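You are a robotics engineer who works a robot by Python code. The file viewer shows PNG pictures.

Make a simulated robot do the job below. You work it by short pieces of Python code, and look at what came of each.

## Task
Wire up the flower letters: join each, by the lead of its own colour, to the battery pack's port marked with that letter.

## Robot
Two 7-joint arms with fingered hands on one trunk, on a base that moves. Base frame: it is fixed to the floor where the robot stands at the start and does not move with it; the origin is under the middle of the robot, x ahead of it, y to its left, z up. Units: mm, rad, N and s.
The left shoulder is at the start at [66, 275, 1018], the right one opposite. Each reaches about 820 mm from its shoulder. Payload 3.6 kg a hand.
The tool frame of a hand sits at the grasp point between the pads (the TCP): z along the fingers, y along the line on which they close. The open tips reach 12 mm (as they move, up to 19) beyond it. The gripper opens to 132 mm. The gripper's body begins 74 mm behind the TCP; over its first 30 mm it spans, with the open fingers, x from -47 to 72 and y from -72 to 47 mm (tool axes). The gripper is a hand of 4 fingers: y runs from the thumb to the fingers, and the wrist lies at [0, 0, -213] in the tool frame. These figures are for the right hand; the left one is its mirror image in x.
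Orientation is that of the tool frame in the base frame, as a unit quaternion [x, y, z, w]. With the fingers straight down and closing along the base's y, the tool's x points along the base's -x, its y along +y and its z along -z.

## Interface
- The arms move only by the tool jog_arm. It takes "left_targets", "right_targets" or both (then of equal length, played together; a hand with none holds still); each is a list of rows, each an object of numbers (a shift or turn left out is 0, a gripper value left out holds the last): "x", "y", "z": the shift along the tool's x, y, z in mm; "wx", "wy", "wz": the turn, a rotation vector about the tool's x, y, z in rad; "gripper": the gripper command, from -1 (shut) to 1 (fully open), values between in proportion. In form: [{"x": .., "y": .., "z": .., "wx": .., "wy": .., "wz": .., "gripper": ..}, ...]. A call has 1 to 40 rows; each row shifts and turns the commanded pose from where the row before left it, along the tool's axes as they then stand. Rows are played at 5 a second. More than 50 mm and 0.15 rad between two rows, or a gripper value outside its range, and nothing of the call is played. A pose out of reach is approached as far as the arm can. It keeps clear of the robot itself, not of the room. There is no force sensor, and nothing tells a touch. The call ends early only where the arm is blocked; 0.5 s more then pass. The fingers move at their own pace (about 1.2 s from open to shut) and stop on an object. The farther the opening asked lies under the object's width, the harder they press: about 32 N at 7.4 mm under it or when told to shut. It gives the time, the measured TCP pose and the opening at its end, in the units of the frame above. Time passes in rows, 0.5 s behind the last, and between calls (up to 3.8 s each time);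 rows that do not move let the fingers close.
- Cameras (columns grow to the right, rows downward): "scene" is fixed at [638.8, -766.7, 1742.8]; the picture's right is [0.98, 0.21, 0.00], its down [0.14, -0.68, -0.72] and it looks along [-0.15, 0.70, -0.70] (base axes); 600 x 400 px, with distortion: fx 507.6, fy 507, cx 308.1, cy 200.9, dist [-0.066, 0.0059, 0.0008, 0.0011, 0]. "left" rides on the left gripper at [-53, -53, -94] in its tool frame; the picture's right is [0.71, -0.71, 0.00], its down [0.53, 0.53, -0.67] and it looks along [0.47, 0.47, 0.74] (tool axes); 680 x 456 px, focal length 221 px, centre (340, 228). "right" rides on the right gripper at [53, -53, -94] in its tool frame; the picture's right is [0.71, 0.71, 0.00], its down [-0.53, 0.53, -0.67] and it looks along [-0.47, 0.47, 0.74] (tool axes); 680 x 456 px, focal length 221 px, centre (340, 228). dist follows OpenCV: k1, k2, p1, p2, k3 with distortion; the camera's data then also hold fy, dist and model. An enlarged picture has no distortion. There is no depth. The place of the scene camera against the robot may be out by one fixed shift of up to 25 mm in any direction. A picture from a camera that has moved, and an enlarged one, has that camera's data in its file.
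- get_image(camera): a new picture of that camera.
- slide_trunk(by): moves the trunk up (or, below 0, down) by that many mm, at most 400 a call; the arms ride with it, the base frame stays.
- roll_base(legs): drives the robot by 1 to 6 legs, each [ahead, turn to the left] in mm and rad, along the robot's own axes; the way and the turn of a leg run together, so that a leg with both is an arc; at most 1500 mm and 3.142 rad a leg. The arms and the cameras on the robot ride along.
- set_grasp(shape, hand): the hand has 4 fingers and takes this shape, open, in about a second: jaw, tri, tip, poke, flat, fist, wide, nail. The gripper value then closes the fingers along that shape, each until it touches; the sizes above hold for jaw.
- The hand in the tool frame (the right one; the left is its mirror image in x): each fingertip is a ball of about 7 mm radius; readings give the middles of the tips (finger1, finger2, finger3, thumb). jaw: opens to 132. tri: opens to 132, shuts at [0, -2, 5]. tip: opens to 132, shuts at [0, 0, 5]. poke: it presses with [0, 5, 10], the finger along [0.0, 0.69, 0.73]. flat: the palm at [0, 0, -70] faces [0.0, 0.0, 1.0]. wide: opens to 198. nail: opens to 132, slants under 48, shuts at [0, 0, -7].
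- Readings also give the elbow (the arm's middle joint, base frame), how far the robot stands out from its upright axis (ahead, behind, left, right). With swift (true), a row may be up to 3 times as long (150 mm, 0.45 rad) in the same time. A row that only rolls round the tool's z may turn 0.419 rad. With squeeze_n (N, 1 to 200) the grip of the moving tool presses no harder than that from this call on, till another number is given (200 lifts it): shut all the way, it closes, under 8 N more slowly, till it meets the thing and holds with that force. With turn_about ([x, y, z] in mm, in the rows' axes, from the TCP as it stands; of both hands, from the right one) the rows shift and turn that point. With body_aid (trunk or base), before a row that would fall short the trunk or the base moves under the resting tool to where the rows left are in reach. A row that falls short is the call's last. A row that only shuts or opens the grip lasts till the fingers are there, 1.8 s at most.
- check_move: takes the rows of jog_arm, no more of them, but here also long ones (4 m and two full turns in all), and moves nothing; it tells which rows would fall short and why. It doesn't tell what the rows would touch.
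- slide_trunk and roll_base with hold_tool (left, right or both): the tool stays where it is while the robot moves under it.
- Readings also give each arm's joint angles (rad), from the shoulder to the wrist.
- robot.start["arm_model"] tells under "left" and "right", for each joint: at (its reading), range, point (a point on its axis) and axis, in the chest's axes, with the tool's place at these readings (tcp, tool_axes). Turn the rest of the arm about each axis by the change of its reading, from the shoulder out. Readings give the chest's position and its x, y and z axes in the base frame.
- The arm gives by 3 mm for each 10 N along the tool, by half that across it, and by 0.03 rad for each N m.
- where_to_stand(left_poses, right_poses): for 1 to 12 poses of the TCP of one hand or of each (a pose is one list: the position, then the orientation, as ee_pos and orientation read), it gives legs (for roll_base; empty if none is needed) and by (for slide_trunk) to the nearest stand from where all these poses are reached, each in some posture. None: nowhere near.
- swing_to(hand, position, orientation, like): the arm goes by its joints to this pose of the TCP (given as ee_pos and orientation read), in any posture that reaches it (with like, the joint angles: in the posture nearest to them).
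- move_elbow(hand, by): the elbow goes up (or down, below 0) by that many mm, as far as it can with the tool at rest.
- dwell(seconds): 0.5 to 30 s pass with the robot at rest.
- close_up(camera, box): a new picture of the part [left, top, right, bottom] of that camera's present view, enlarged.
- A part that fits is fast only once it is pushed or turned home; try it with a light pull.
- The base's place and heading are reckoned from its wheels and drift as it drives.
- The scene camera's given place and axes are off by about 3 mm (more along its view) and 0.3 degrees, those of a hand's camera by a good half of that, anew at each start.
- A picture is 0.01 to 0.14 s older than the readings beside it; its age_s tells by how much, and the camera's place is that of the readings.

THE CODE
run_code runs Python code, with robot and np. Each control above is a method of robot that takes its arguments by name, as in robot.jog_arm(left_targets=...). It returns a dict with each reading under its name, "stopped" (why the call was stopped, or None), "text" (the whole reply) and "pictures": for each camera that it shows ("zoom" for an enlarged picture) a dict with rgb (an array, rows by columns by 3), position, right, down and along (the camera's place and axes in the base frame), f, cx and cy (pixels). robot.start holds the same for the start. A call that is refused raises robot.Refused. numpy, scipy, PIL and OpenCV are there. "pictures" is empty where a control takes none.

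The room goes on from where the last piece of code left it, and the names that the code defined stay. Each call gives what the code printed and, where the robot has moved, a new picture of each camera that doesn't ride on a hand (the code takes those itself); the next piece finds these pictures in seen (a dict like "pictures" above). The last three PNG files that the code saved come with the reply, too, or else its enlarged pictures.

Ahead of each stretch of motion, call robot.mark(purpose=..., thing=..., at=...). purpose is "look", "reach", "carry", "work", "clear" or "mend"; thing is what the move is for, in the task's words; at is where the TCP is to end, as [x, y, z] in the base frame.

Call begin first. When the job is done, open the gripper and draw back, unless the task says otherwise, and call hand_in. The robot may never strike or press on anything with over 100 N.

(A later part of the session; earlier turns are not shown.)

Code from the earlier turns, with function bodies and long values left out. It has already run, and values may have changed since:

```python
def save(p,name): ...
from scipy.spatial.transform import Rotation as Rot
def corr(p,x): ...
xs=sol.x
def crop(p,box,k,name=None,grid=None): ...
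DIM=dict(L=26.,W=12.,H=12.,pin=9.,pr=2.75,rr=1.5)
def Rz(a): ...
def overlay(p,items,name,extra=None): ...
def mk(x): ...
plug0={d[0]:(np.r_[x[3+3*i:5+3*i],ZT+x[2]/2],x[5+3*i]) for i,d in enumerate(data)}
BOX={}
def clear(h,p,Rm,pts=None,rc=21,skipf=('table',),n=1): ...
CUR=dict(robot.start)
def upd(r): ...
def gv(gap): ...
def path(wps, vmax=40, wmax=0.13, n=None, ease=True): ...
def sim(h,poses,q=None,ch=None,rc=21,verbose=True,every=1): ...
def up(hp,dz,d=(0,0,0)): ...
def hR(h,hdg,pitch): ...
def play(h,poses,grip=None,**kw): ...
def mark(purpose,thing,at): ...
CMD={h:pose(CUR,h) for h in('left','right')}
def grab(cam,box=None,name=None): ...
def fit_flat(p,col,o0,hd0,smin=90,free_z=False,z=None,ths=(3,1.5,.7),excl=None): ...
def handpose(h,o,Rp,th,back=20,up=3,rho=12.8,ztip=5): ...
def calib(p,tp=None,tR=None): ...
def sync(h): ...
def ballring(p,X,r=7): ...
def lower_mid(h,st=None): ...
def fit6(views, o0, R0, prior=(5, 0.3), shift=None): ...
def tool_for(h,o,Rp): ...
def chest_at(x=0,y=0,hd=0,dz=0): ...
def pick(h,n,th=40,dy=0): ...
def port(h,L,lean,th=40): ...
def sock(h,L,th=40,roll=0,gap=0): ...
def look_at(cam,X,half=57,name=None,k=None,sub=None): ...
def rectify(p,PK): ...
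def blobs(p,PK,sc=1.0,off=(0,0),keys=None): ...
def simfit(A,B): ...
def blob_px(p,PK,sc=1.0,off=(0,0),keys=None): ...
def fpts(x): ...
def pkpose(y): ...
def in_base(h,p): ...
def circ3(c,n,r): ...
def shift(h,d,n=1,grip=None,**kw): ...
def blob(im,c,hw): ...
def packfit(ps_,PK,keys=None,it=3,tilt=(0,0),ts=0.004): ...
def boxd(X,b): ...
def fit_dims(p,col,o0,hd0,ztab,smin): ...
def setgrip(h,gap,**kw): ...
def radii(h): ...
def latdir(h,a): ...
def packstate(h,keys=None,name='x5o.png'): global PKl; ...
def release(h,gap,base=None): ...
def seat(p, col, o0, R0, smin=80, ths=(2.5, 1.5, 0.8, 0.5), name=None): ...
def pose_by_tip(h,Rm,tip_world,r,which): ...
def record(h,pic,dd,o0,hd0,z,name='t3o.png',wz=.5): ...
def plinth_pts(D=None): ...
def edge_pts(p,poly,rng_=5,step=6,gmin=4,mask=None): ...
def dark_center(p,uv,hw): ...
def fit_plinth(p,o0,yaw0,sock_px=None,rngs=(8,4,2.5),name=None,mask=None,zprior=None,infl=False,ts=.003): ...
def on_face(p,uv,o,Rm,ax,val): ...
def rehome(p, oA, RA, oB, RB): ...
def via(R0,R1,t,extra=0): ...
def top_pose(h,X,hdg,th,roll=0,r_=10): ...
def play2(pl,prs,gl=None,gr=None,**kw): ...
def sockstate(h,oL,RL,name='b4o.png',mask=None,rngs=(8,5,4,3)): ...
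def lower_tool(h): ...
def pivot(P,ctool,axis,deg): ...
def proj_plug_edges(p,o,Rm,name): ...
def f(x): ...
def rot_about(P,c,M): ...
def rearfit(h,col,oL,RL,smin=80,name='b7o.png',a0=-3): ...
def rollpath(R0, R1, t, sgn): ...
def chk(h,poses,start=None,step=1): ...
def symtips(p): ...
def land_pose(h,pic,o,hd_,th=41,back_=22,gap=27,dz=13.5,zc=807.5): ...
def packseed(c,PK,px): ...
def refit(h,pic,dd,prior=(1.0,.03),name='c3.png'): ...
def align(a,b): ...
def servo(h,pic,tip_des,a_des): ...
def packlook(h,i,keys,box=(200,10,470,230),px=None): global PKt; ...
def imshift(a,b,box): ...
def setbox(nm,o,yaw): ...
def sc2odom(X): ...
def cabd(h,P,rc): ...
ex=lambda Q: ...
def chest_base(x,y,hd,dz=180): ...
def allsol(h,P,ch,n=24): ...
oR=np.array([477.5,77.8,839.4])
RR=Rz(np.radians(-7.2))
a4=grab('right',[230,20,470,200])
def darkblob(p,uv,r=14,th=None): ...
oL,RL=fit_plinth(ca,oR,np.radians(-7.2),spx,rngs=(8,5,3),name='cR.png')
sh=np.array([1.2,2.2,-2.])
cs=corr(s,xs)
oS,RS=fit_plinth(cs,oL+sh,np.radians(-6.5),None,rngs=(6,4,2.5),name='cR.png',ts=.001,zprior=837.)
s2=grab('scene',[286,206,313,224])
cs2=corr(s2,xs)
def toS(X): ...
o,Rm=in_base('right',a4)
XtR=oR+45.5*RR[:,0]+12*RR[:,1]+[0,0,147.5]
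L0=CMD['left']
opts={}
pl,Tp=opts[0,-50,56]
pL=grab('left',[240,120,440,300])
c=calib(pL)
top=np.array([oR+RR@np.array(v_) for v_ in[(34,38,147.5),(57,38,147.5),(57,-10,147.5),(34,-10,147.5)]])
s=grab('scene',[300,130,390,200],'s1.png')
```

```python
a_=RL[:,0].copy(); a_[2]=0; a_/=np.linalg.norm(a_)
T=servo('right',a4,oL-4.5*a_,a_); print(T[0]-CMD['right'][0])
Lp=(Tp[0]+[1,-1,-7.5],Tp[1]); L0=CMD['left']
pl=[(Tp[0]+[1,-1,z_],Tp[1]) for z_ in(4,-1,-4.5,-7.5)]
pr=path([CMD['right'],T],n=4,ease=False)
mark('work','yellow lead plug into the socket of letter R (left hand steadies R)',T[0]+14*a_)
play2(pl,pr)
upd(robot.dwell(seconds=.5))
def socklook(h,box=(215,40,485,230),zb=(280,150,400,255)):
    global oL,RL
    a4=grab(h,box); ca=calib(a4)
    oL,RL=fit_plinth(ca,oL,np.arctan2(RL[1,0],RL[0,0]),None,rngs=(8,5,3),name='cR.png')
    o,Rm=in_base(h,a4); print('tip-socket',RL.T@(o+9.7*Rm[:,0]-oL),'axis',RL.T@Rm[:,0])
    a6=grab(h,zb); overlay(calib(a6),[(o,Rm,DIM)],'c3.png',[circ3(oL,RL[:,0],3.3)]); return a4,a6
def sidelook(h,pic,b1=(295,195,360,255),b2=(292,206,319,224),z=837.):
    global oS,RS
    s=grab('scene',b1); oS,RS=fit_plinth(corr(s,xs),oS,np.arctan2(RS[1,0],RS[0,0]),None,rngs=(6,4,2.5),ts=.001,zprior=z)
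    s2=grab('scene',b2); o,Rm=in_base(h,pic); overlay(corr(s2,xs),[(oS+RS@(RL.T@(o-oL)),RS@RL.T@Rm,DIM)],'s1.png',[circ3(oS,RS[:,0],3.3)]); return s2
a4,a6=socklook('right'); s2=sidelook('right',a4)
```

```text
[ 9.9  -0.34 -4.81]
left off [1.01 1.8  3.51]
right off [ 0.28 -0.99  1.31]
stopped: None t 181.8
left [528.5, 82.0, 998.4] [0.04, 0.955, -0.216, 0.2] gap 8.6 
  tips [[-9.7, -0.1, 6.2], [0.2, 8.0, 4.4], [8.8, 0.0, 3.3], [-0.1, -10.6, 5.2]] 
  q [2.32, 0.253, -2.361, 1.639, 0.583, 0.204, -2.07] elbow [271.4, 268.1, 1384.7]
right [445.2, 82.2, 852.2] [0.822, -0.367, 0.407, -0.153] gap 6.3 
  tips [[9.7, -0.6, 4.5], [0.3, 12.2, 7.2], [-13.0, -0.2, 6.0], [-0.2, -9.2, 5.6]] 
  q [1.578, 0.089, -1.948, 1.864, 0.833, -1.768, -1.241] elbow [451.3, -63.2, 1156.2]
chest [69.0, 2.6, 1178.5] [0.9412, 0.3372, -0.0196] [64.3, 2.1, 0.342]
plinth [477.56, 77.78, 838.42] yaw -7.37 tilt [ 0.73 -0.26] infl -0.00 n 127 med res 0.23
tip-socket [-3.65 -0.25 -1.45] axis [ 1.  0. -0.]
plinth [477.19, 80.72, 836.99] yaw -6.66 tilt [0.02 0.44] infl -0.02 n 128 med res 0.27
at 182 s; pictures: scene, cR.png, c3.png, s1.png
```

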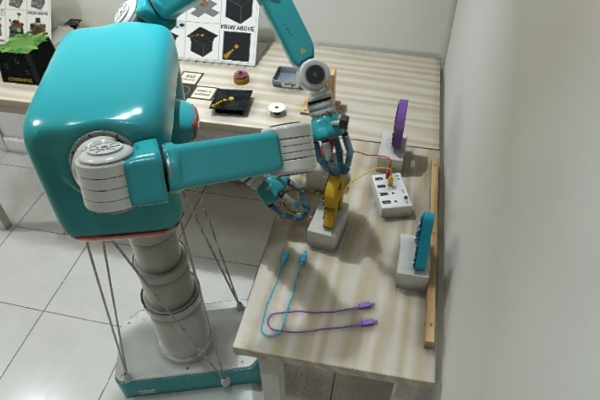

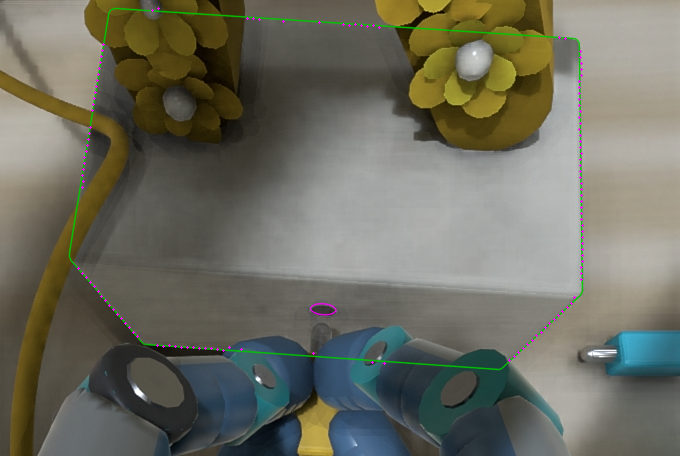

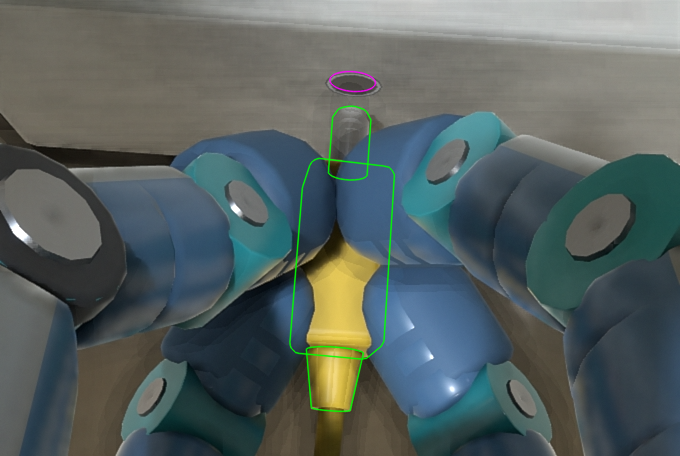

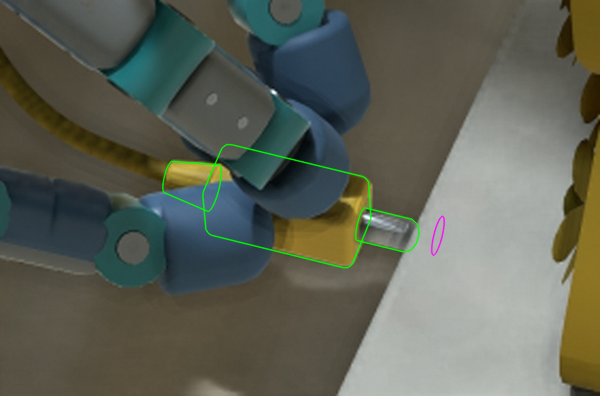

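```python
B0=(CMD['right'][0]+[0,0,1.2]+.2*RL[:,1],CMD['right'][1]); ld=latdir('right',a_); print(ld)
L0=CMD['left']
steps=[(1.5,0),(4,0),(7,.1),(10,.4),(13,.7),(15.5,.9)]
play2([(L0[0]+[0,0,-min(3.5,1.75*(i+1))],L0[1]) for i in range(len(steps))],[(B0[0]+d*a_+l*ld,B0[1]) for d,l in steps])
a4,a6=socklook('right'); s2=sidelook('right',a4)
```

```text
[ 0.01  0.08 -1.  ]
left off [1.01 1.4  7.41]
right off [-7.14  0.37  2.91]
stopped: None t 184.0
left [528.5, 81.6, 998.8] [0.04, 0.954, -0.216, 0.204] gap 8.2 
  tips [[-9.7, -0.1, 6.2], [0.2, 8.0, 4.4], [8.8, 0.0, 3.3], [-0.1, -10.6, 5.2]] 
  q [2.318, 0.251, -2.36, 1.637, 0.581, 0.197, -2.068] elbow [271.7, 269.8, 1382.2]
right [453.2, 81.9, 854.1] [0.824, -0.367, 0.404, -0.152] gap 6.4 
  tips [[9.7, -0.6, 4.5], [0.0, 13.1, 7.2], [-12.3, -0.7, 6.3], [-0.2, -9.2, 5.6]] 
  q [1.587, 0.115, -1.948, 1.864, 0.829, -1.74, -1.264] elbow [459.1, -69.2, 1162.6]
chest [67.1, 3.6, 1176.9] [0.9412, 0.3372, -0.0183] [64.3, 2.1, 0.342]
plinth [476.48, 77.96, 838.23] yaw -7.48 tilt [-0.83  0.25] infl -0.00 n 105 med res 0.28
tip-socket [5.6  0.47 0.51] axis [ 1.    0.01 -0.01]
plinth [477.26, 80.83, 836.99] yaw -6.77 tilt [-0.02  0.37] infl -0.01 n 122 med res 0.23
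at 184 s; pictures: scene, cR.png, c3.png, s1.png
```

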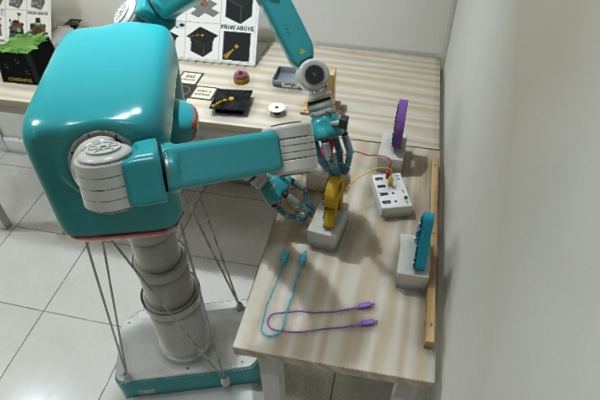

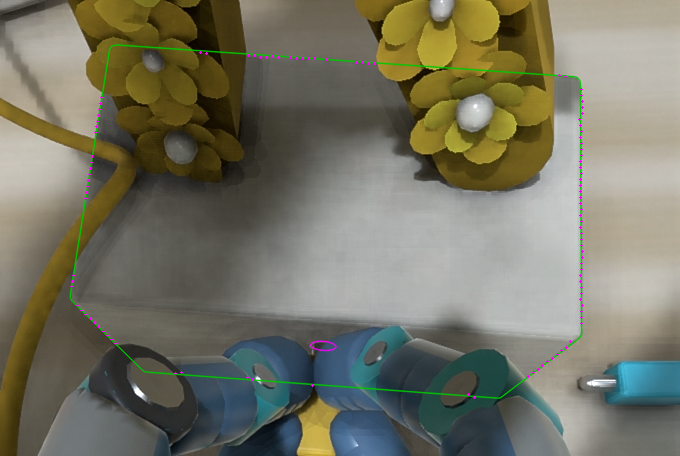

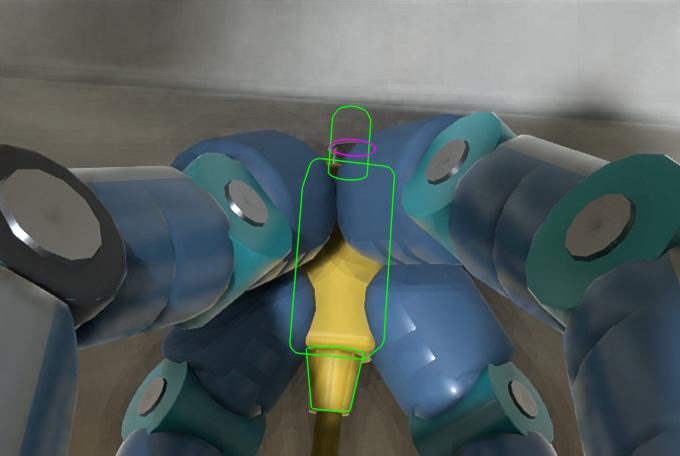

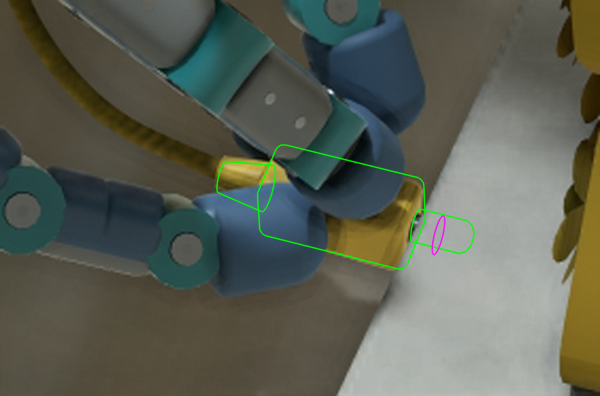

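```python
play('right',[(B0[0]+d*a_+l*ld,B0[1]) for d,l in [(17.5,1.4),(19.3,1.6),(20.5,1.6)]])
a4,a6=socklook('right'); s2=sidelook('right',a4)
```

```text
3 rows; off [-8.2   0.04  2.11] rot mrad [3.44 9.06 6.42]
stopped: None t 185.2
right [457.1, 81.0, 852.6] [0.825, -0.366, 0.402, -0.154] gap 6.4 
  tips [[9.7, -0.6, 4.5], [0.0, 13.1, 7.2], [-12.3, -0.7, 6.3], [-0.2, -9.2, 5.6]] 
  q [1.587, 0.127, -1.953, 1.862, 0.822, -1.724, -1.271] elbow [461.2, -73.8, 1165.0]
chest [66.9, 3.4, 1176.9] [0.9412, 0.3372, -0.018] [64.3, 2.1, 0.342]
plinth [475.71, 78.16, 837.7] yaw -7.36 tilt [0.33 1.06] infl -0.00 n 111 med res 0.34
tip-socket [10.33  0.15 -0.53] axis [ 1.    0.01 -0.01]
plinth [477.43, 80.89, 836.99] yaw -6.86 tilt [-0.03  0.25] infl -0.01 n 120 med res 0.24
at 185 s; pictures: scene, cR.png, c3.png, s1.png
```

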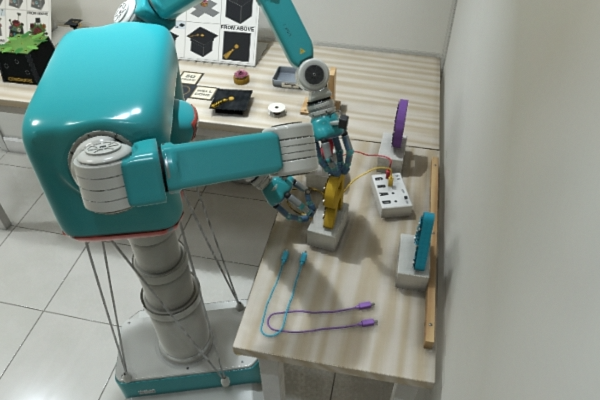

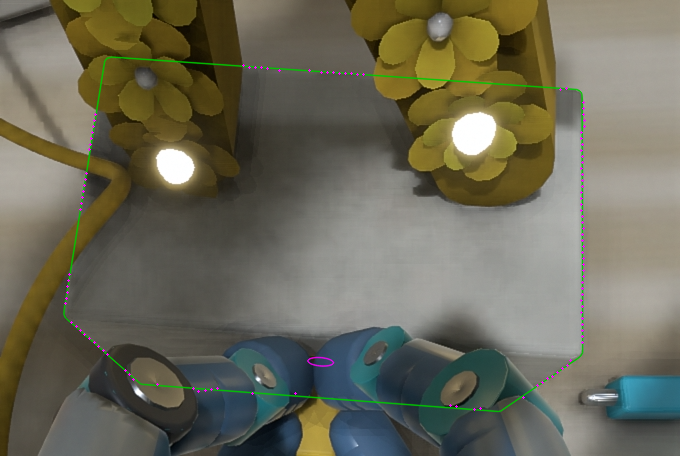

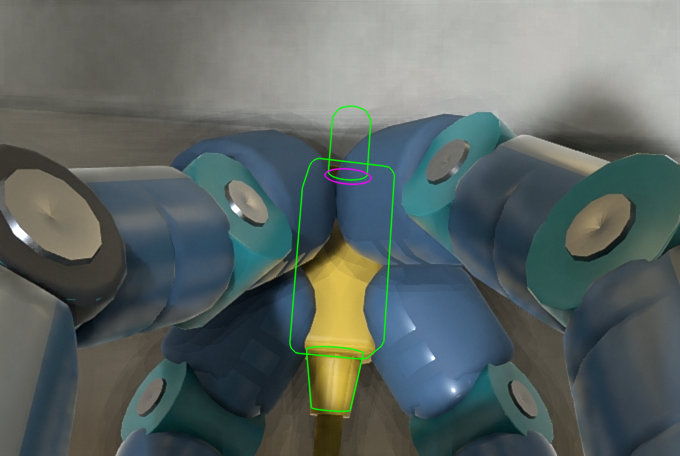

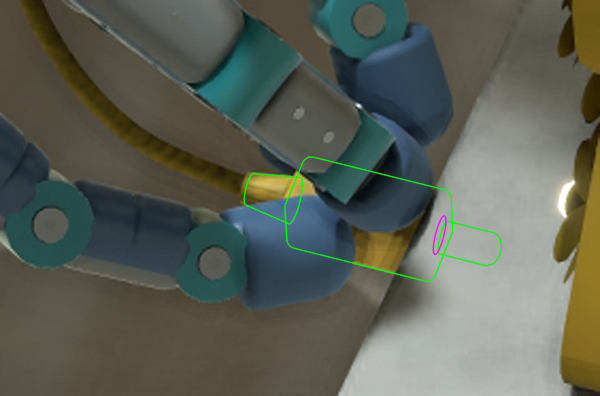

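```python
play('right',[(B0[0]+d*a_+l*ld,B0[1]) for d,l in [(16.5,.8),(13.5,.2),(11.8,0)]])
a4,a6=socklook('right'); s2=sidelook('right',a4)
```

```text
3 rows; off [ 0.44 -1.62  0.91] rot mrad [ 1.98 -6.14  0.51]
stopped: None t 186.3
right [457.1, 80.3, 853.0] [0.821, -0.367, 0.409, -0.155] gap 6.4 
  tips [[9.7, -0.6, 4.5], [0.0, 13.1, 7.2], [-12.3, -0.7, 6.3], [-0.2, -9.2, 5.6]] 
  q [1.587, 0.115, -1.953, 1.861, 0.824, -1.745, -1.26] elbow [457.1, -70.7, 1159.8]
chest [68.9, 4.1, 1177.5] [0.9412, 0.3373, -0.019] [64.4, 2.1, 0.342]
plinth [476.95, 77.4, 837.07] yaw -7.32 tilt [0.04 0.03] infl -0.00 n 114 med res 0.27
tip-socket [ 9.33 -0.12  0.93] axis [1. 0. 0.]
plinth [477.51, 80.85, 836.99] yaw -6.77 tilt [-0.    0.39] infl -0.01 n 122 med res 0.22
at 186 s; pictures: scene, cR.png, c3.png, s1.png
```

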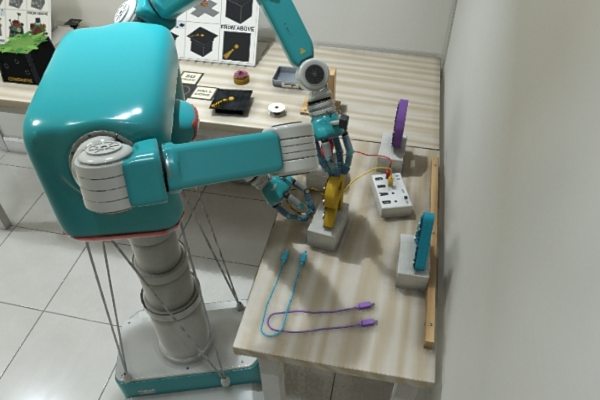

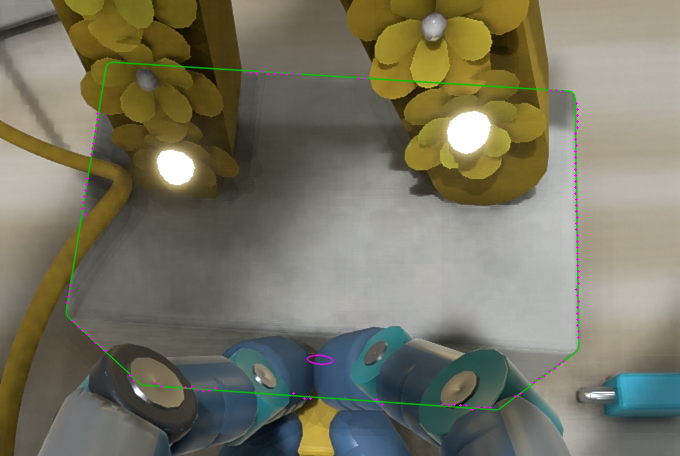

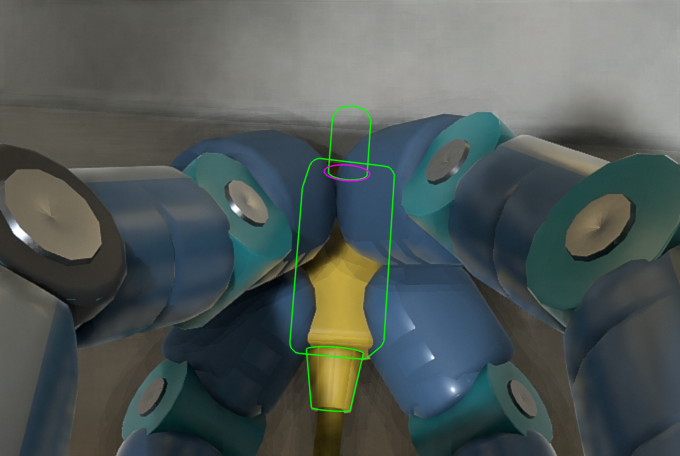

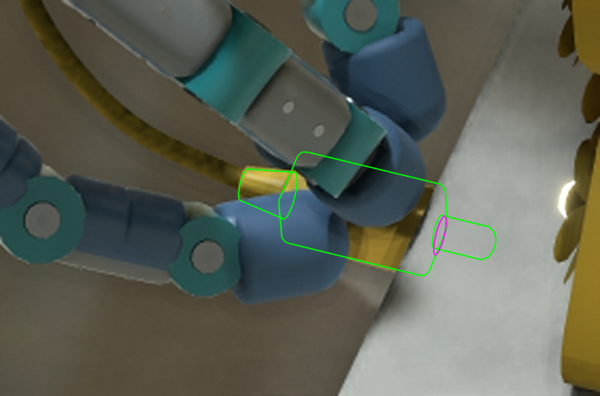

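```python
mark('clear','yellow lead plug in R socket',CMD['right'][0]+[-25,0,45])
P=(B0[0]+12.6*a_,B0[1]); play('right',[P,P],[None,gv(27)]); print(radii('right'))
if min(radii('right'))<18: upd(robot.dwell(seconds=.6)); print(radii('right'))
g4=grab('right',None,'c2.png'); cg=calib(g4)
w=grab('right',[440,160,560,270]); cw=calib(w); TE={}
for nm in('tealA','tealB'):
    o0=sc2odom(plug0[nm][0]); o_,h_,e,n=fit_flat(cw,'teal',o0,plug0[nm][1]-.012,smin=110,z=807.,ths=(4,2.5,1.5,.8)); print(nm,o_,np.degrees(h_),e,n); TE[nm]=(o_,h_)
overlay(cw,[(o_,Rz(h_),DIM) for o_,h_ in TE.values()],'c3.png')
```

```text
2 rows; off [ 1.65 -1.02  1.61] rot mrad [ 0.73 -7.56 -2.99]
stopped: None t 187.7
right [459.1, 80.8, 853.7] [0.82, -0.368, 0.41, -0.154] gap 27.5 
  tips [[19.5, -0.2, 4.7], [0.1, 15.4, 2.9], [-14.5, -0.1, 1.8], [0.6, -20.9, 5.1]] 
  q [1.585, 0.119, -1.958, 1.859, 0.82, -1.744, -1.258] elbow [456.0, -70.7, 1161.4]
chest [69.4, 4.2, 1177.4] [0.9412, 0.3373, -0.0195] [64.3, 2.1, 0.342]
[19.5, 15.4, 14.5, 20.9]
[21.3, 15.4, 14.5, 20.9]
tealA [428.64 -24.79 807.  ] 87.43272585907195 0.1965931282987329 75
tealB [470.2  -18.15 807.  ] 89.98087134434502 0.2837363198028889 123
at 188 s; pictures: scene, c2.png, c3.png
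```

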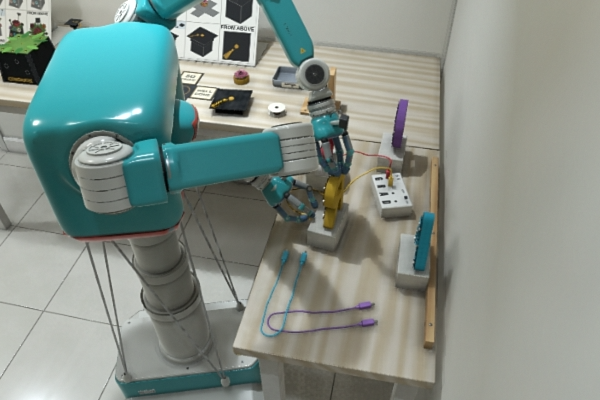

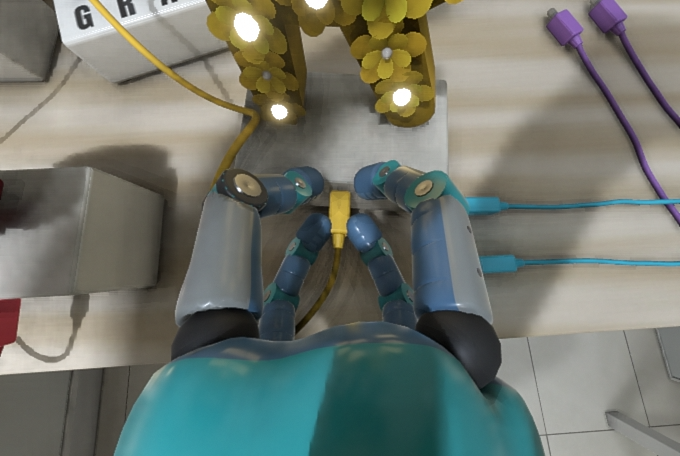

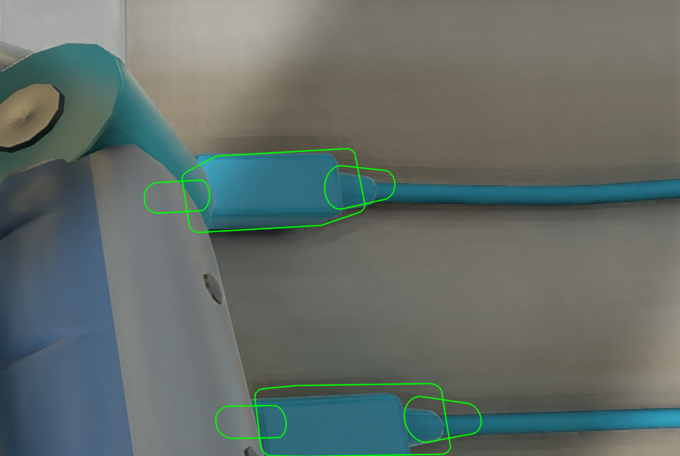

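```python
upd(robot.dwell(seconds=.5)); print(radii('right'),CUR['right_fingertips'])
g2=grab('right',[280,155,400,260],'c2.png'); s=grab('scene',[280,195,330,228],'s1.png')
```

```text
[22.2, 15.4, 14.3, 20.9] [[22.2, 0.4, 6.2], [0.1, 15.4, 2.9], [-14.3, 0.2, 3.1], [0.6, -20.9, 5.1]]
at 189 s; pictures: scene, c2.png, s1.png
```

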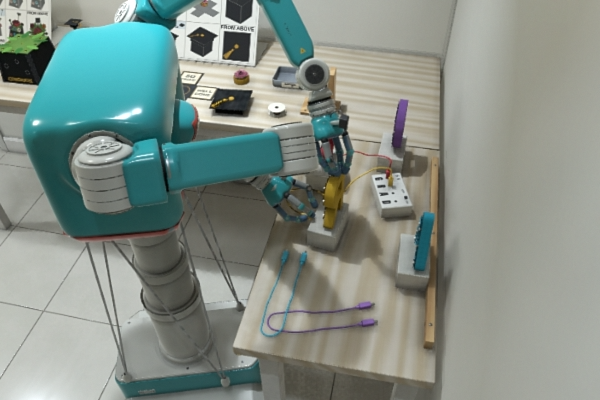

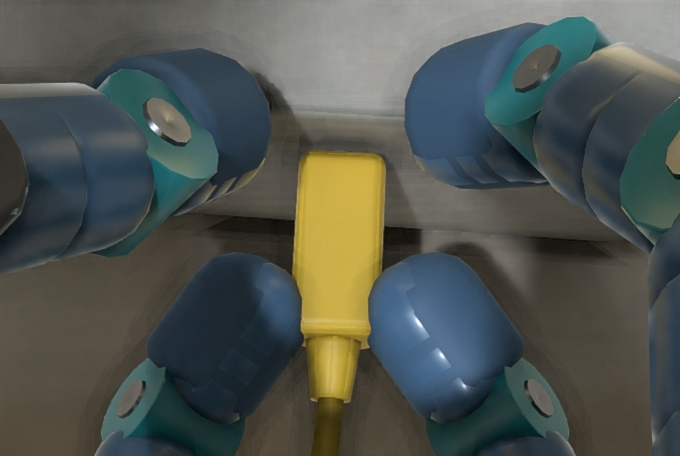

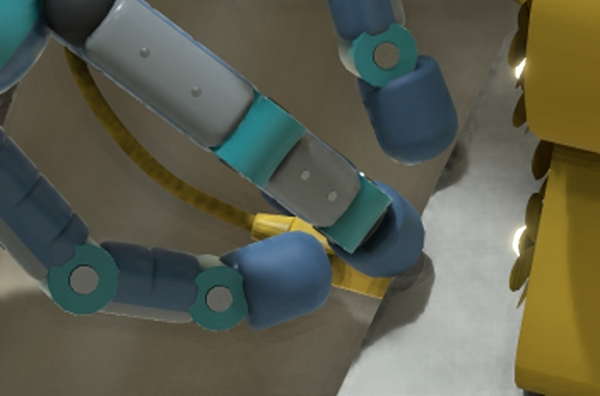

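```python
play('right',[CMD['right']],gv(42)); print(radii('right'))
g2=grab('right',[270,150,410,270],'c2.png')
```

```text
1 rows; off [-1.55 -0.92  1.21] rot mrad [ 2.32 -0.99 -0.6 ]
stopped: None t 190.5
right [455.9, 80.9, 853.3] [0.822, -0.368, 0.407, -0.154] gap 41.7 
  tips [[27.4, 0.4, 4.8], [-0.1, 27.2, 5.2], [-27.9, -0.3, 5.7], [-0.6, -26.8, 5.6]] 
  q [1.585, 0.115, -1.953, 1.862, 0.824, -1.744, -1.258] elbow [458.2, -67.9, 1162.4]
chest [68.6, 4.0, 1177.4] [0.9412, 0.3373, -0.0188] [64.3, 2.1, 0.342]
[27.4, 27.2, 27.9, 26.8]
at 191 s; pictures: scene, c2.png
```

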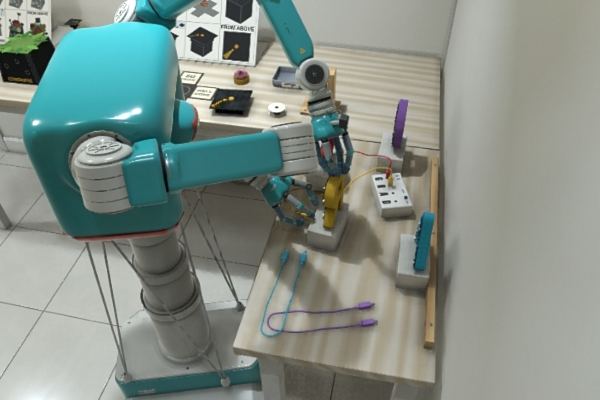

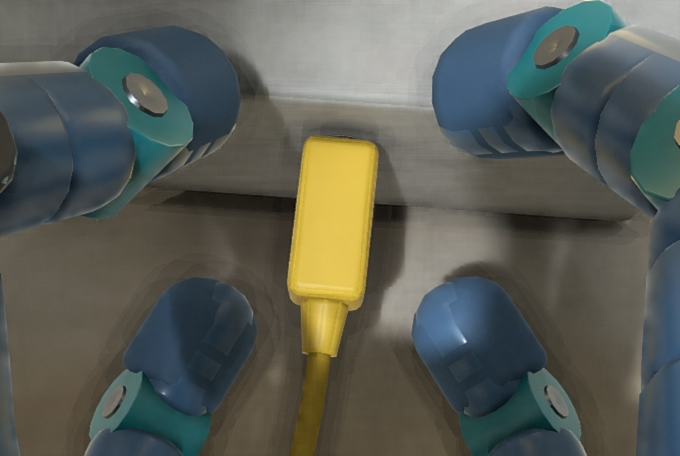

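```python
BOX['plugRs']=(oR-17*RR[:,0],RR,np.array([17,6,6.]))
oT=np.array([471,-16,807.5]); hT=np.radians(87)
Pk=handpose('right',oT,Rz(hT),41,back=22,up=1,rho=14.5); Hv=up(Pk,20); C0=CMD['right']
W=[C0,(C0[0]+[-14,1,20],C0[1]),(np.array([428,60,900.]),hR('right',20,44)),(np.array([440,0,890.]),hR('right',58,42)),(np.array([466,-34,858.]),hR('right',83,41)),Hv]
pr=path(W); print(len(pr)); q_,_=sim('right',pr,rc=24,every=2); r=chk('right',pr+[Pk])
oAs=np.array([689,-5.3,838.5]); RA=np.eye(3)
for roll in(20,28,35):
    P=handpose('right',oAs-25*RA[:,0],RA@Rot.from_rotvec([np.radians(roll),0,0]).as_matrix(),41,back=21,up=4,rho=9.5); P2=(P[0]+25*RA[:,0],P[1])
    print(roll,P[0]-213*P[1][:,2],clear('right',*P,rc=14,n=2),clear('right',*P2,rc=14,n=2),clear('right',*P2,rc=24,n=2))
```

```text
15
0 [448.28  82.61 864.96] err 0.000 mar 0.24 self 76 elb [ 455.  -66. 1167.] (3.5, 'plugRs', 'finger') [1.6, 0.11, -1.93, 1.89, 0.85, -1.77, -1.25]
2 [431.12  73.28 893.99] err 0.000 mar 0.29 self 54 elb [ 468.  -82. 1201.] (32.0, 'plugRs', 'finger') [1.68, 0.21, -1.91, 2.11, 0.81, -1.72, -1.31]
4 [428.05  57.59 899.97] err 0.000 mar 0.22 self 48 elb [ 483. -113. 1227.] (39.1, 'Rl', 'finger') [1.73, 0.34, -2.0, 2.3, 0.62, -1.57, -1.39]
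6 [430.87  35.13 897.76] err 0.000 mar 0.09 self 48 elb [ 494. -149. 1244.] (30.3, 'Rl', 'finger') [1.76, 0.46, -2.18, 2.43, 0.3, -1.43, -1.47]
8 [436.68  10.56 892.94] err 0.000 mar 0.04 self 60 elb [ 503. -195. 1259.] (26.1, 'Rl', 'finger') [1.78, 0.61, -2.39, 2.47, -0.07, -1.24, -1.55]
10 [446.48 -13.86 884.23] err 0.000 mar 0.01 self 102 elb [ 503. -249. 1273.] (30.0, 'Rl', 'finger') [1.8, 0.77, -2.56, 2.42, -0.47, -0.95, -1.58]
12 [463.55 -33.48 862.74] err 0.000 mar 0.02 self 163 elb [ 498. -314. 1258.] (33.1, 'Rp', 'finger') [1.7, 0.96, -2.54, 2.24, -0.91, -0.58, -1.53]
14 [470.15 -32.24 842.72] err 0.000 mar 0.10 self 187 elb [ 499. -326. 1237.] (25.6, 'Rp', 'finger') [1.61, 0.99, -2.46, 2.12, -1.14, -0.44, -1.41]
every row is in reach
right fingertips at the last pose, as now bent (base frame): [[491.0, -18.0, 836.0], [488.0, -43.0, 806.0], [450.0, -41.0, 805.0], [452.0, -16.0, 835.0]]
20 [484.71 -58.04 983.39] [(23.8, 'Rl', 'palm'), (25.0, 'Ap', 'finger')] [(-0.0, 'Ap', 'finger'), (27.0, 'Al', 'finger')] [(-4.7, 'Ap', 'finger'), (22.3, 'Al', 'finger')]
28 [484.71 -77.69 974.64] [(25.0, 'Ap', 'finger'), (32.2, 'Rl', 'palm')] [(-0.0, 'Ap', 'finger'), (27.0, 'Al', 'finger')] [(-4.7, 'Ap', 'finger'), (22.3, 'Al', 'finger')]
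35 [484.71 -93.74 964.81] [(25.0, 'Ap', 'finger'), (36.1, 'Rl', 'finger')] [(-0.0, 'Ap', 'finger'), (27.0, 'Al', 'finger')] [(-4.7, 'Ap', 'finger'), (22.3, 'Al', 'finger')]
at 191 s; pictures: scene
```

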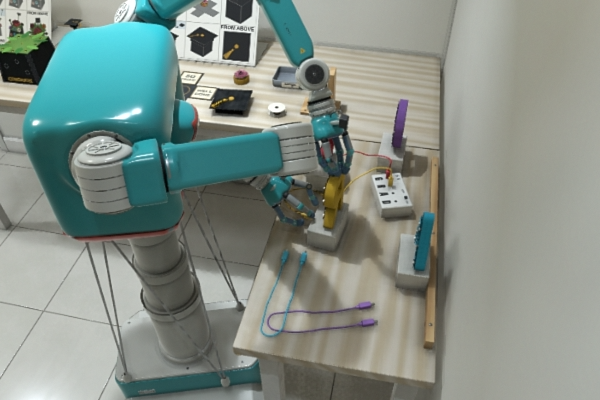

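```python
PA=handpose('right',oAs-25*RA[:,0],RA@Rot.from_rotvec([np.radians(18),0,0]).as_matrix(),41,back=21,up=4,rho=9.5)
pa=path([Pk,up(Pk,30),(np.array([540,-70,875.]),via(Pk[1],PA[1],.4)),(np.array([610,-45,865.]),via(Pk[1],PA[1],.85)),PA]); chk('right',pr+[Pk]+pa,step=2)
L0=CMD['left']; Lk=(np.array([480,280,1065.]),hR('left',-12,52))
pl=path([L0,(L0[0]+[-2,2,32],L0[1]),(np.array([500,170,1058.]),via(L0[1],Lk[1],.45)),Lk]); print(len(pl),[clear('left',*P,rc=12)[0] for P in pl]); chk('left',pl)
pr1=path([C0,(C0[0]+[-14,1,20],C0[1]),(np.array([428,66,902.]),hR('right',16,44))],n=len(pl)); print([clear('right',*P,rc=27)[0] for P in pr1])
mark('clear','letter R and its yellow plug',pr1[-1][0])
play2(pl,pr1)
g4=grab('right',None,'c2.png'); pL=grab('left',None,'c1.png')
```

```text
every row is in reach
right fingertips at the last pose, as now bent (base frame): [[662.0, -33.0, 859.0], [636.0, -24.0, 831.0], [637.0, 14.0, 842.0], [661.0, 4.0, 870.0]]
9 [0.3, 26.4, 41.7, 57.4, 68.7, 60.9, 59.1, 59.5, 59.6]
every row is in reach
left fingertips at the last pose, as now bent (base frame): [[492.0, 285.0, 1064.0], [480.0, 288.0, 1056.0], [476.0, 272.0, 1055.0], [488.0, 270.0, 1065.0]]
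[4.9, 9.1, 23.7, 31.1, 35.7, 39.0, 41.0, 40.9, 40.4]
left off [-0.1  0.9 -0.2]
right off [-1.7 -1.   2.1]
stopped: None t 193.4
left [479.9, 280.9, 1064.8] [-0.268, 0.907, -0.155, 0.286] gap 8.5 
  tips [[-9.7, -0.1, 6.2], [0.1, 11.5, 5.4], [11.1, 0.2, 4.4], [-0.1, -10.6, 5.2]] 
  q [2.51, 0.714, -2.564, 2.115, 0.684, -0.161, -1.913] elbow [180.6, 371.2, 1458.4]
right [426.3, 65.0, 904.1] [0.891, -0.231, 0.338, -0.197] gap 41.7 
  tips [[27.4, 0.4, 4.8], [-0.1, 27.2, 5.2], [-27.9, -0.3, 5.7], [-0.6, -26.8, 5.6]] 
  q [1.758, 0.267, -1.969, 2.236, 0.74, -1.606, -1.321] elbow [471.3, -91.6, 1234.5]
chest [69.0, 3.0, 1181.6] [0.9412, 0.3373, -0.0193] [64.3, 2.1, 0.342]
at 193 s; pictures: scene, c2.png, c1.png
```

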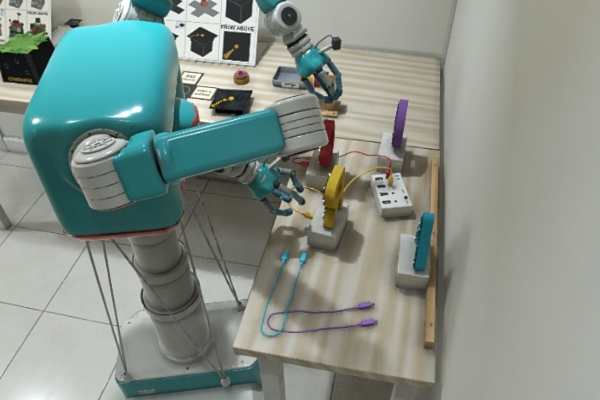

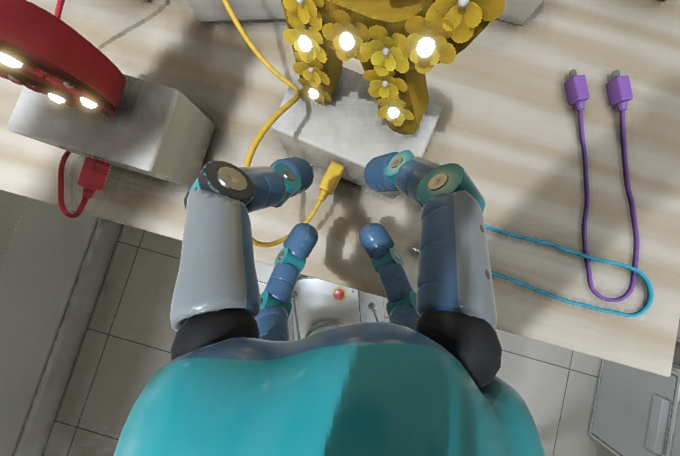

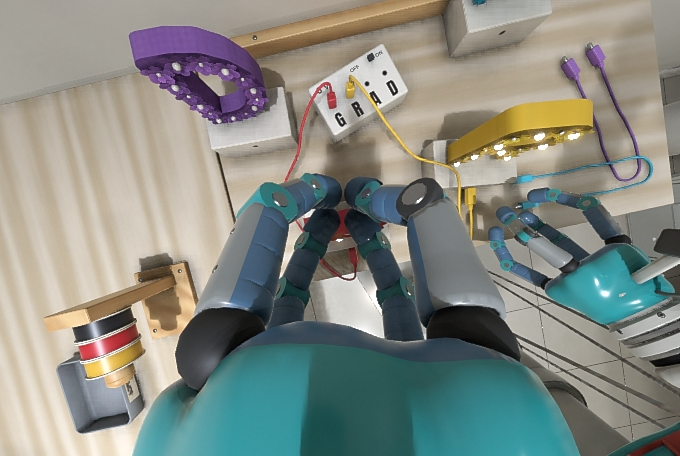

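```python
W=[CMD['right'],(np.array([440,0,890.]),hR('right',58,42)),(np.array([466,-34,858.]),hR('right',83,41)),Hv]
pr=path(W); print(len(pr),[clear('right',*P,rc=24)[0] for P in pr]); chk('right',pr+[Pk])
mark('reach','teal lead plug',Pk[0])
play('right',pr,gv(30),squeeze_n=19)
g4=grab('right',None,'c2.png'); p2=grab('right',[280,165,400,270]); c=calib(p2)
oY,hY,e,n=fit_flat(c,'teal',oT,hT,smin=150,z=807.5+(p2['tp'][2]-CMD['right'][0][2])*.5,ths=(5,3,1.5,.7)); print(oY,np.degrees(hY),e,n)
overlay(c,[(oY,Rz(hY),DIM)],'c3.png')
```

```text
12 [40.6, 37.4, 33.0, 29.2, 26.9, 26.2, 27.3, 30.5, 34.3, 32.9, 27.7, 25.6]
every row is in reach
right fingertips at the last pose, as now bent (base frame): [[491.0, -18.0, 836.0], [489.0, -43.0, 806.0], [450.0, -41.0, 805.0], [452.0, -16.0, 835.0]]
12 rows; off [ 0.25 -1.56  0.38] rot mrad [1.31 3.5  1.83]
stopped: None t 196.3
right [470.4, -33.8, 843.1] [0.849, 0.326, 0.167, -0.38] gap 29.4 
  tips [[21.0, 0.3, 5.4], [-0.2, 21.1, 5.2], [-22.0, 0.0, 5.2], [0.2, -21.0, 5.3]] 
  q [1.433, 1.126, -2.21, 2.138, -0.932, -0.262, -1.731] elbow [485.8, -375.5, 1208.5]
chest [67.9, 3.4, 1181.7] [0.9412, 0.3373, -0.0195] [64.3, 2.1, 0.342]
[472.27 -16.29 807.69] 87.28752975975756 0.10900254481546816 108
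at 196 s; pictures: scene, c2.png, c3.png
```

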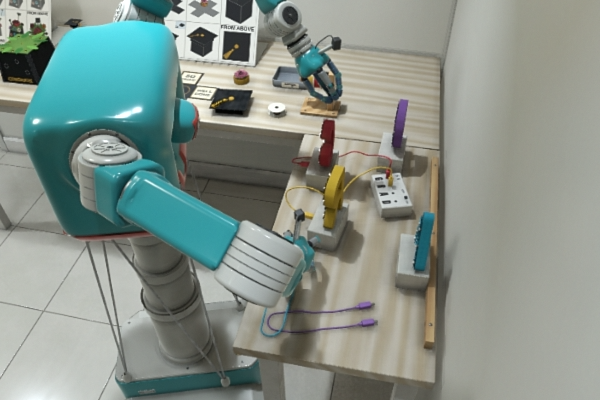

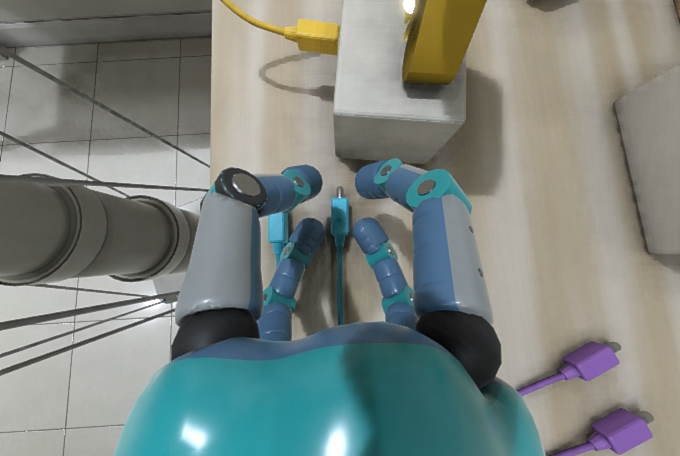

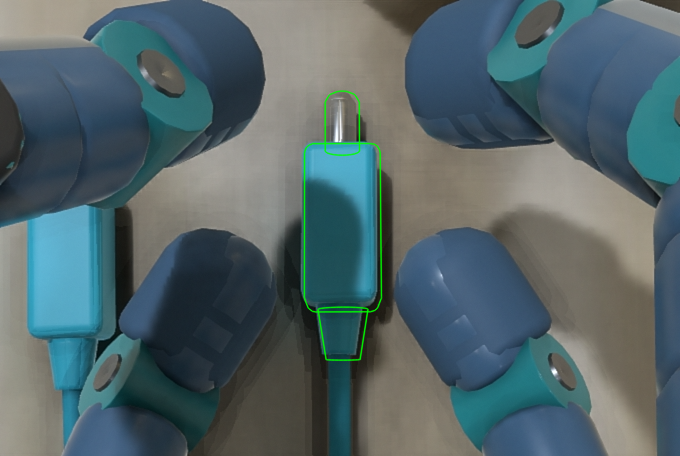

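```python
oY,hY,e,n=fit_flat(c,'teal',oY,hY,smin=100,free_z=True,ths=(2,1.2,.7)); print(oY,np.degrees(hY),e,n)
oY,hY,e,n=fit_flat(c,'teal',oY,hY,smin=100,z=807.,ths=(2,1.2,.7)); print(oY,np.degrees(hY),e,n)
Pl=land_pose('right',p2,oY,hY,back_=21.5,dz=13.7); print(Pl[0],CMD['right'][0])
play('right',[(np.r_[Pl[0][:2],Pl[0][2]+11],Pl[1]),(np.r_[Pl[0][:2],Pl[0][2]+4],Pl[1]),Pl],gv(26.5))
p3=grab('right',[280,155,400,260]); c=calib(p3)
o3,h3,e,n=fit_flat(c,'teal',oY,hY,smin=100,free_z=True); print(o3,np.degrees(h3),e,n)
print('tips in plug frame',(np.array([p3['tp']+p3['tR']@t for t in p3['tips']])-o3)@Rz(h3))
overlay(c,[(o3,Rz(h3),DIM)],'c3.png')
```

```text
[471.92 -14.14 800.31] 86.72400807788007 0.11537700516473924 205
[471.8  -15.93 807.  ] 86.97585375519756 0.15744209546582444 200
[470.71 -30.11 821.2 ] [470.15 -32.24 842.72]
3 rows; off [ 1.99 -0.89  1.1 ] rot mrad [ 0.89  4.59 -0.1 ]
stopped: None t 197.3
right [472.7, -31.0, 822.3] [0.85, 0.325, 0.167, -0.38] gap 25.8 
  tips [[18.9, -1.0, 4.6], [-0.2, 19.8, 5.3], [-19.9, 0.8, 4.7], [-0.3, -19.7, 5.1]] 
  q [1.358, 1.089, -2.173, 2.077, -0.969, -0.267, -1.719] elbow [488.6, -370.0, 1188.5]
chest [68.0, 3.5, 1181.7] [0.9412, 0.3373, -0.0196] [64.3, 2.1, 0.342]
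[473.29 -14.42 804.26] 87.24058870283696 0.20982516632449064 263
tips in plug frame [[ -3.95 -12.96  25.59]
 [-21.92 -13.97   3.82]
 [-22.57  13.4    3.97]
 [ -3.67  13.84  25.12]]
at 197 s; pictures: scene, c3.png
```

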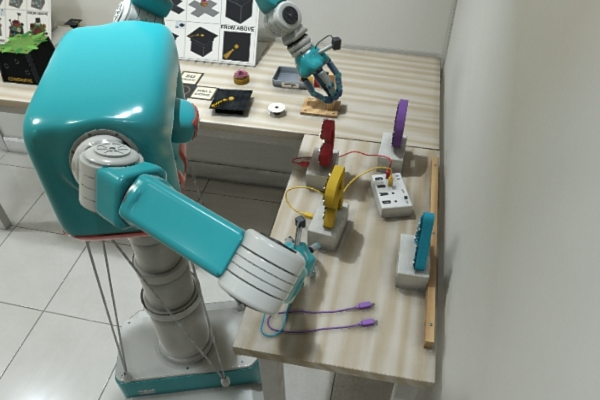

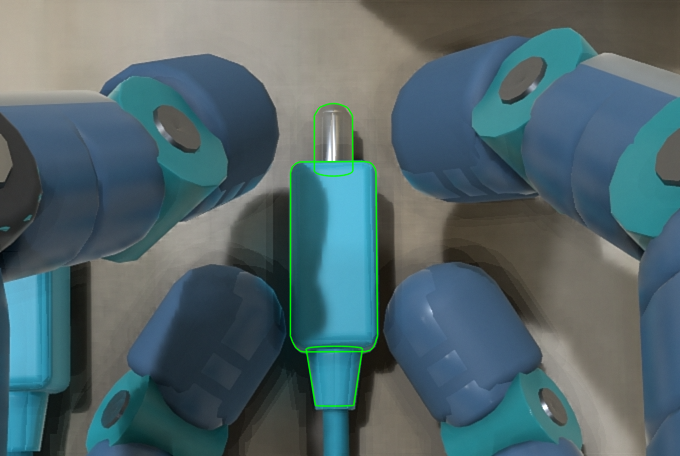

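```python
P=up(CMD['right'],-1.3); play('right',[P,P],[None,gv(5)],squeeze_n=19)
print(radii('right'))
g2=grab('right',[280,155,400,260],'c2.png'); g1=crop(g2,(250,70,430,430),3,'c3.png')
```

```text
2 rows; off [ 1.09 -0.49  0.3 ] rot mrad [ 0.89  4.59 -0.1 ]
stopped: None t 202.6
right [471.8, -30.6, 820.2] [0.85, 0.325, 0.167, -0.38] gap 13.2 
  tips [[4.5, -0.3, -0.4], [0.0, 12.8, 4.2], [-13.6, 0.1, 5.1], [0.0, -6.1, 1.8]] 
  q [1.356, 1.086, -2.175, 2.077, -0.967, -0.271, -1.721] elbow [485.8, -370.0, 1190.1]
chest [68.0, 3.5, 1181.7] [0.9412, 0.3373, -0.0196] [64.3, 2.1, 0.342]
[4.5, 12.8, 13.6, 6.1]
at 203 s; pictures: scene, c2.png, c3.png
```

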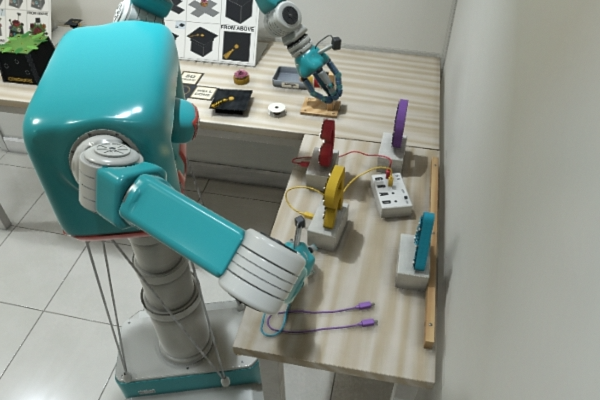

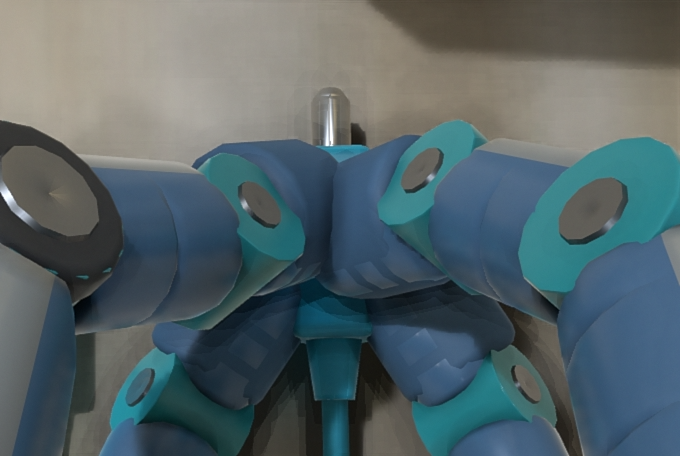

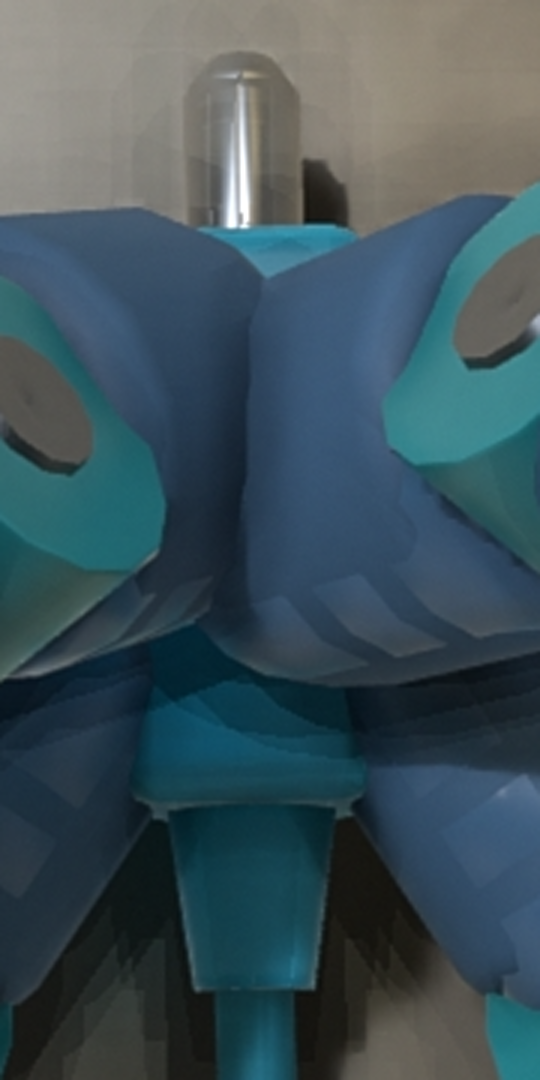

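```python
g2b=grab('right',[280,155,400,260],'c2.png'); print(imshift(g2,g2b,(300,80,360,160)),imshift(g2,g2b,(295,330,370,420)),imshift(g2,g2b,(380,120,480,230)))
g1=crop(g2b,(250,70,430,430),3)
dd={'pin':[(185,100),(186,160),(187,220),(299,100),(301,160),(303,220),(242,51)],'body':[(205,228),(260,226),(335,226)],'cone':[(171,820),(183,900),(195,982),(335,820),(325,900),(316,982),(205,992),(305,990)]}
record('right',g1,dd,o3+[0,1.5,0],h3,805.,name='c3.png',wz=.7)
o5,R5,e,_=fit6([(calib(g1),dd)],o3+[0,1.5,0],Rz(h3),prior=(20,.3)); print(o5,Rot.from_matrix(R5).as_euler('ZYX',degrees=True),e)
```

```text
(0, 0, 0.99) (0, 0, 1.0) (0, 0, 1.0)
plane [472.23 -12.85 805.  ] 87.84680458056143 0.20434546000024792
size  [472.23 -13.38 807.26] [87.86  0.39 -0.04] 0.0856837586987983
[ 0.48 -1.08 22.05] tips in plug frame [[-15.5   -3.23  16.43]
 [-20.28  -9.19   3.99]
 [-19.73   9.41   3.  ]
 [-13.13   4.02  15.72]]
[472.23 -13.41 807.2 ] [87.85  0.92 -6.31] 0.07335039382409225
at 205 s; pictures: c2.png, c3.png
```

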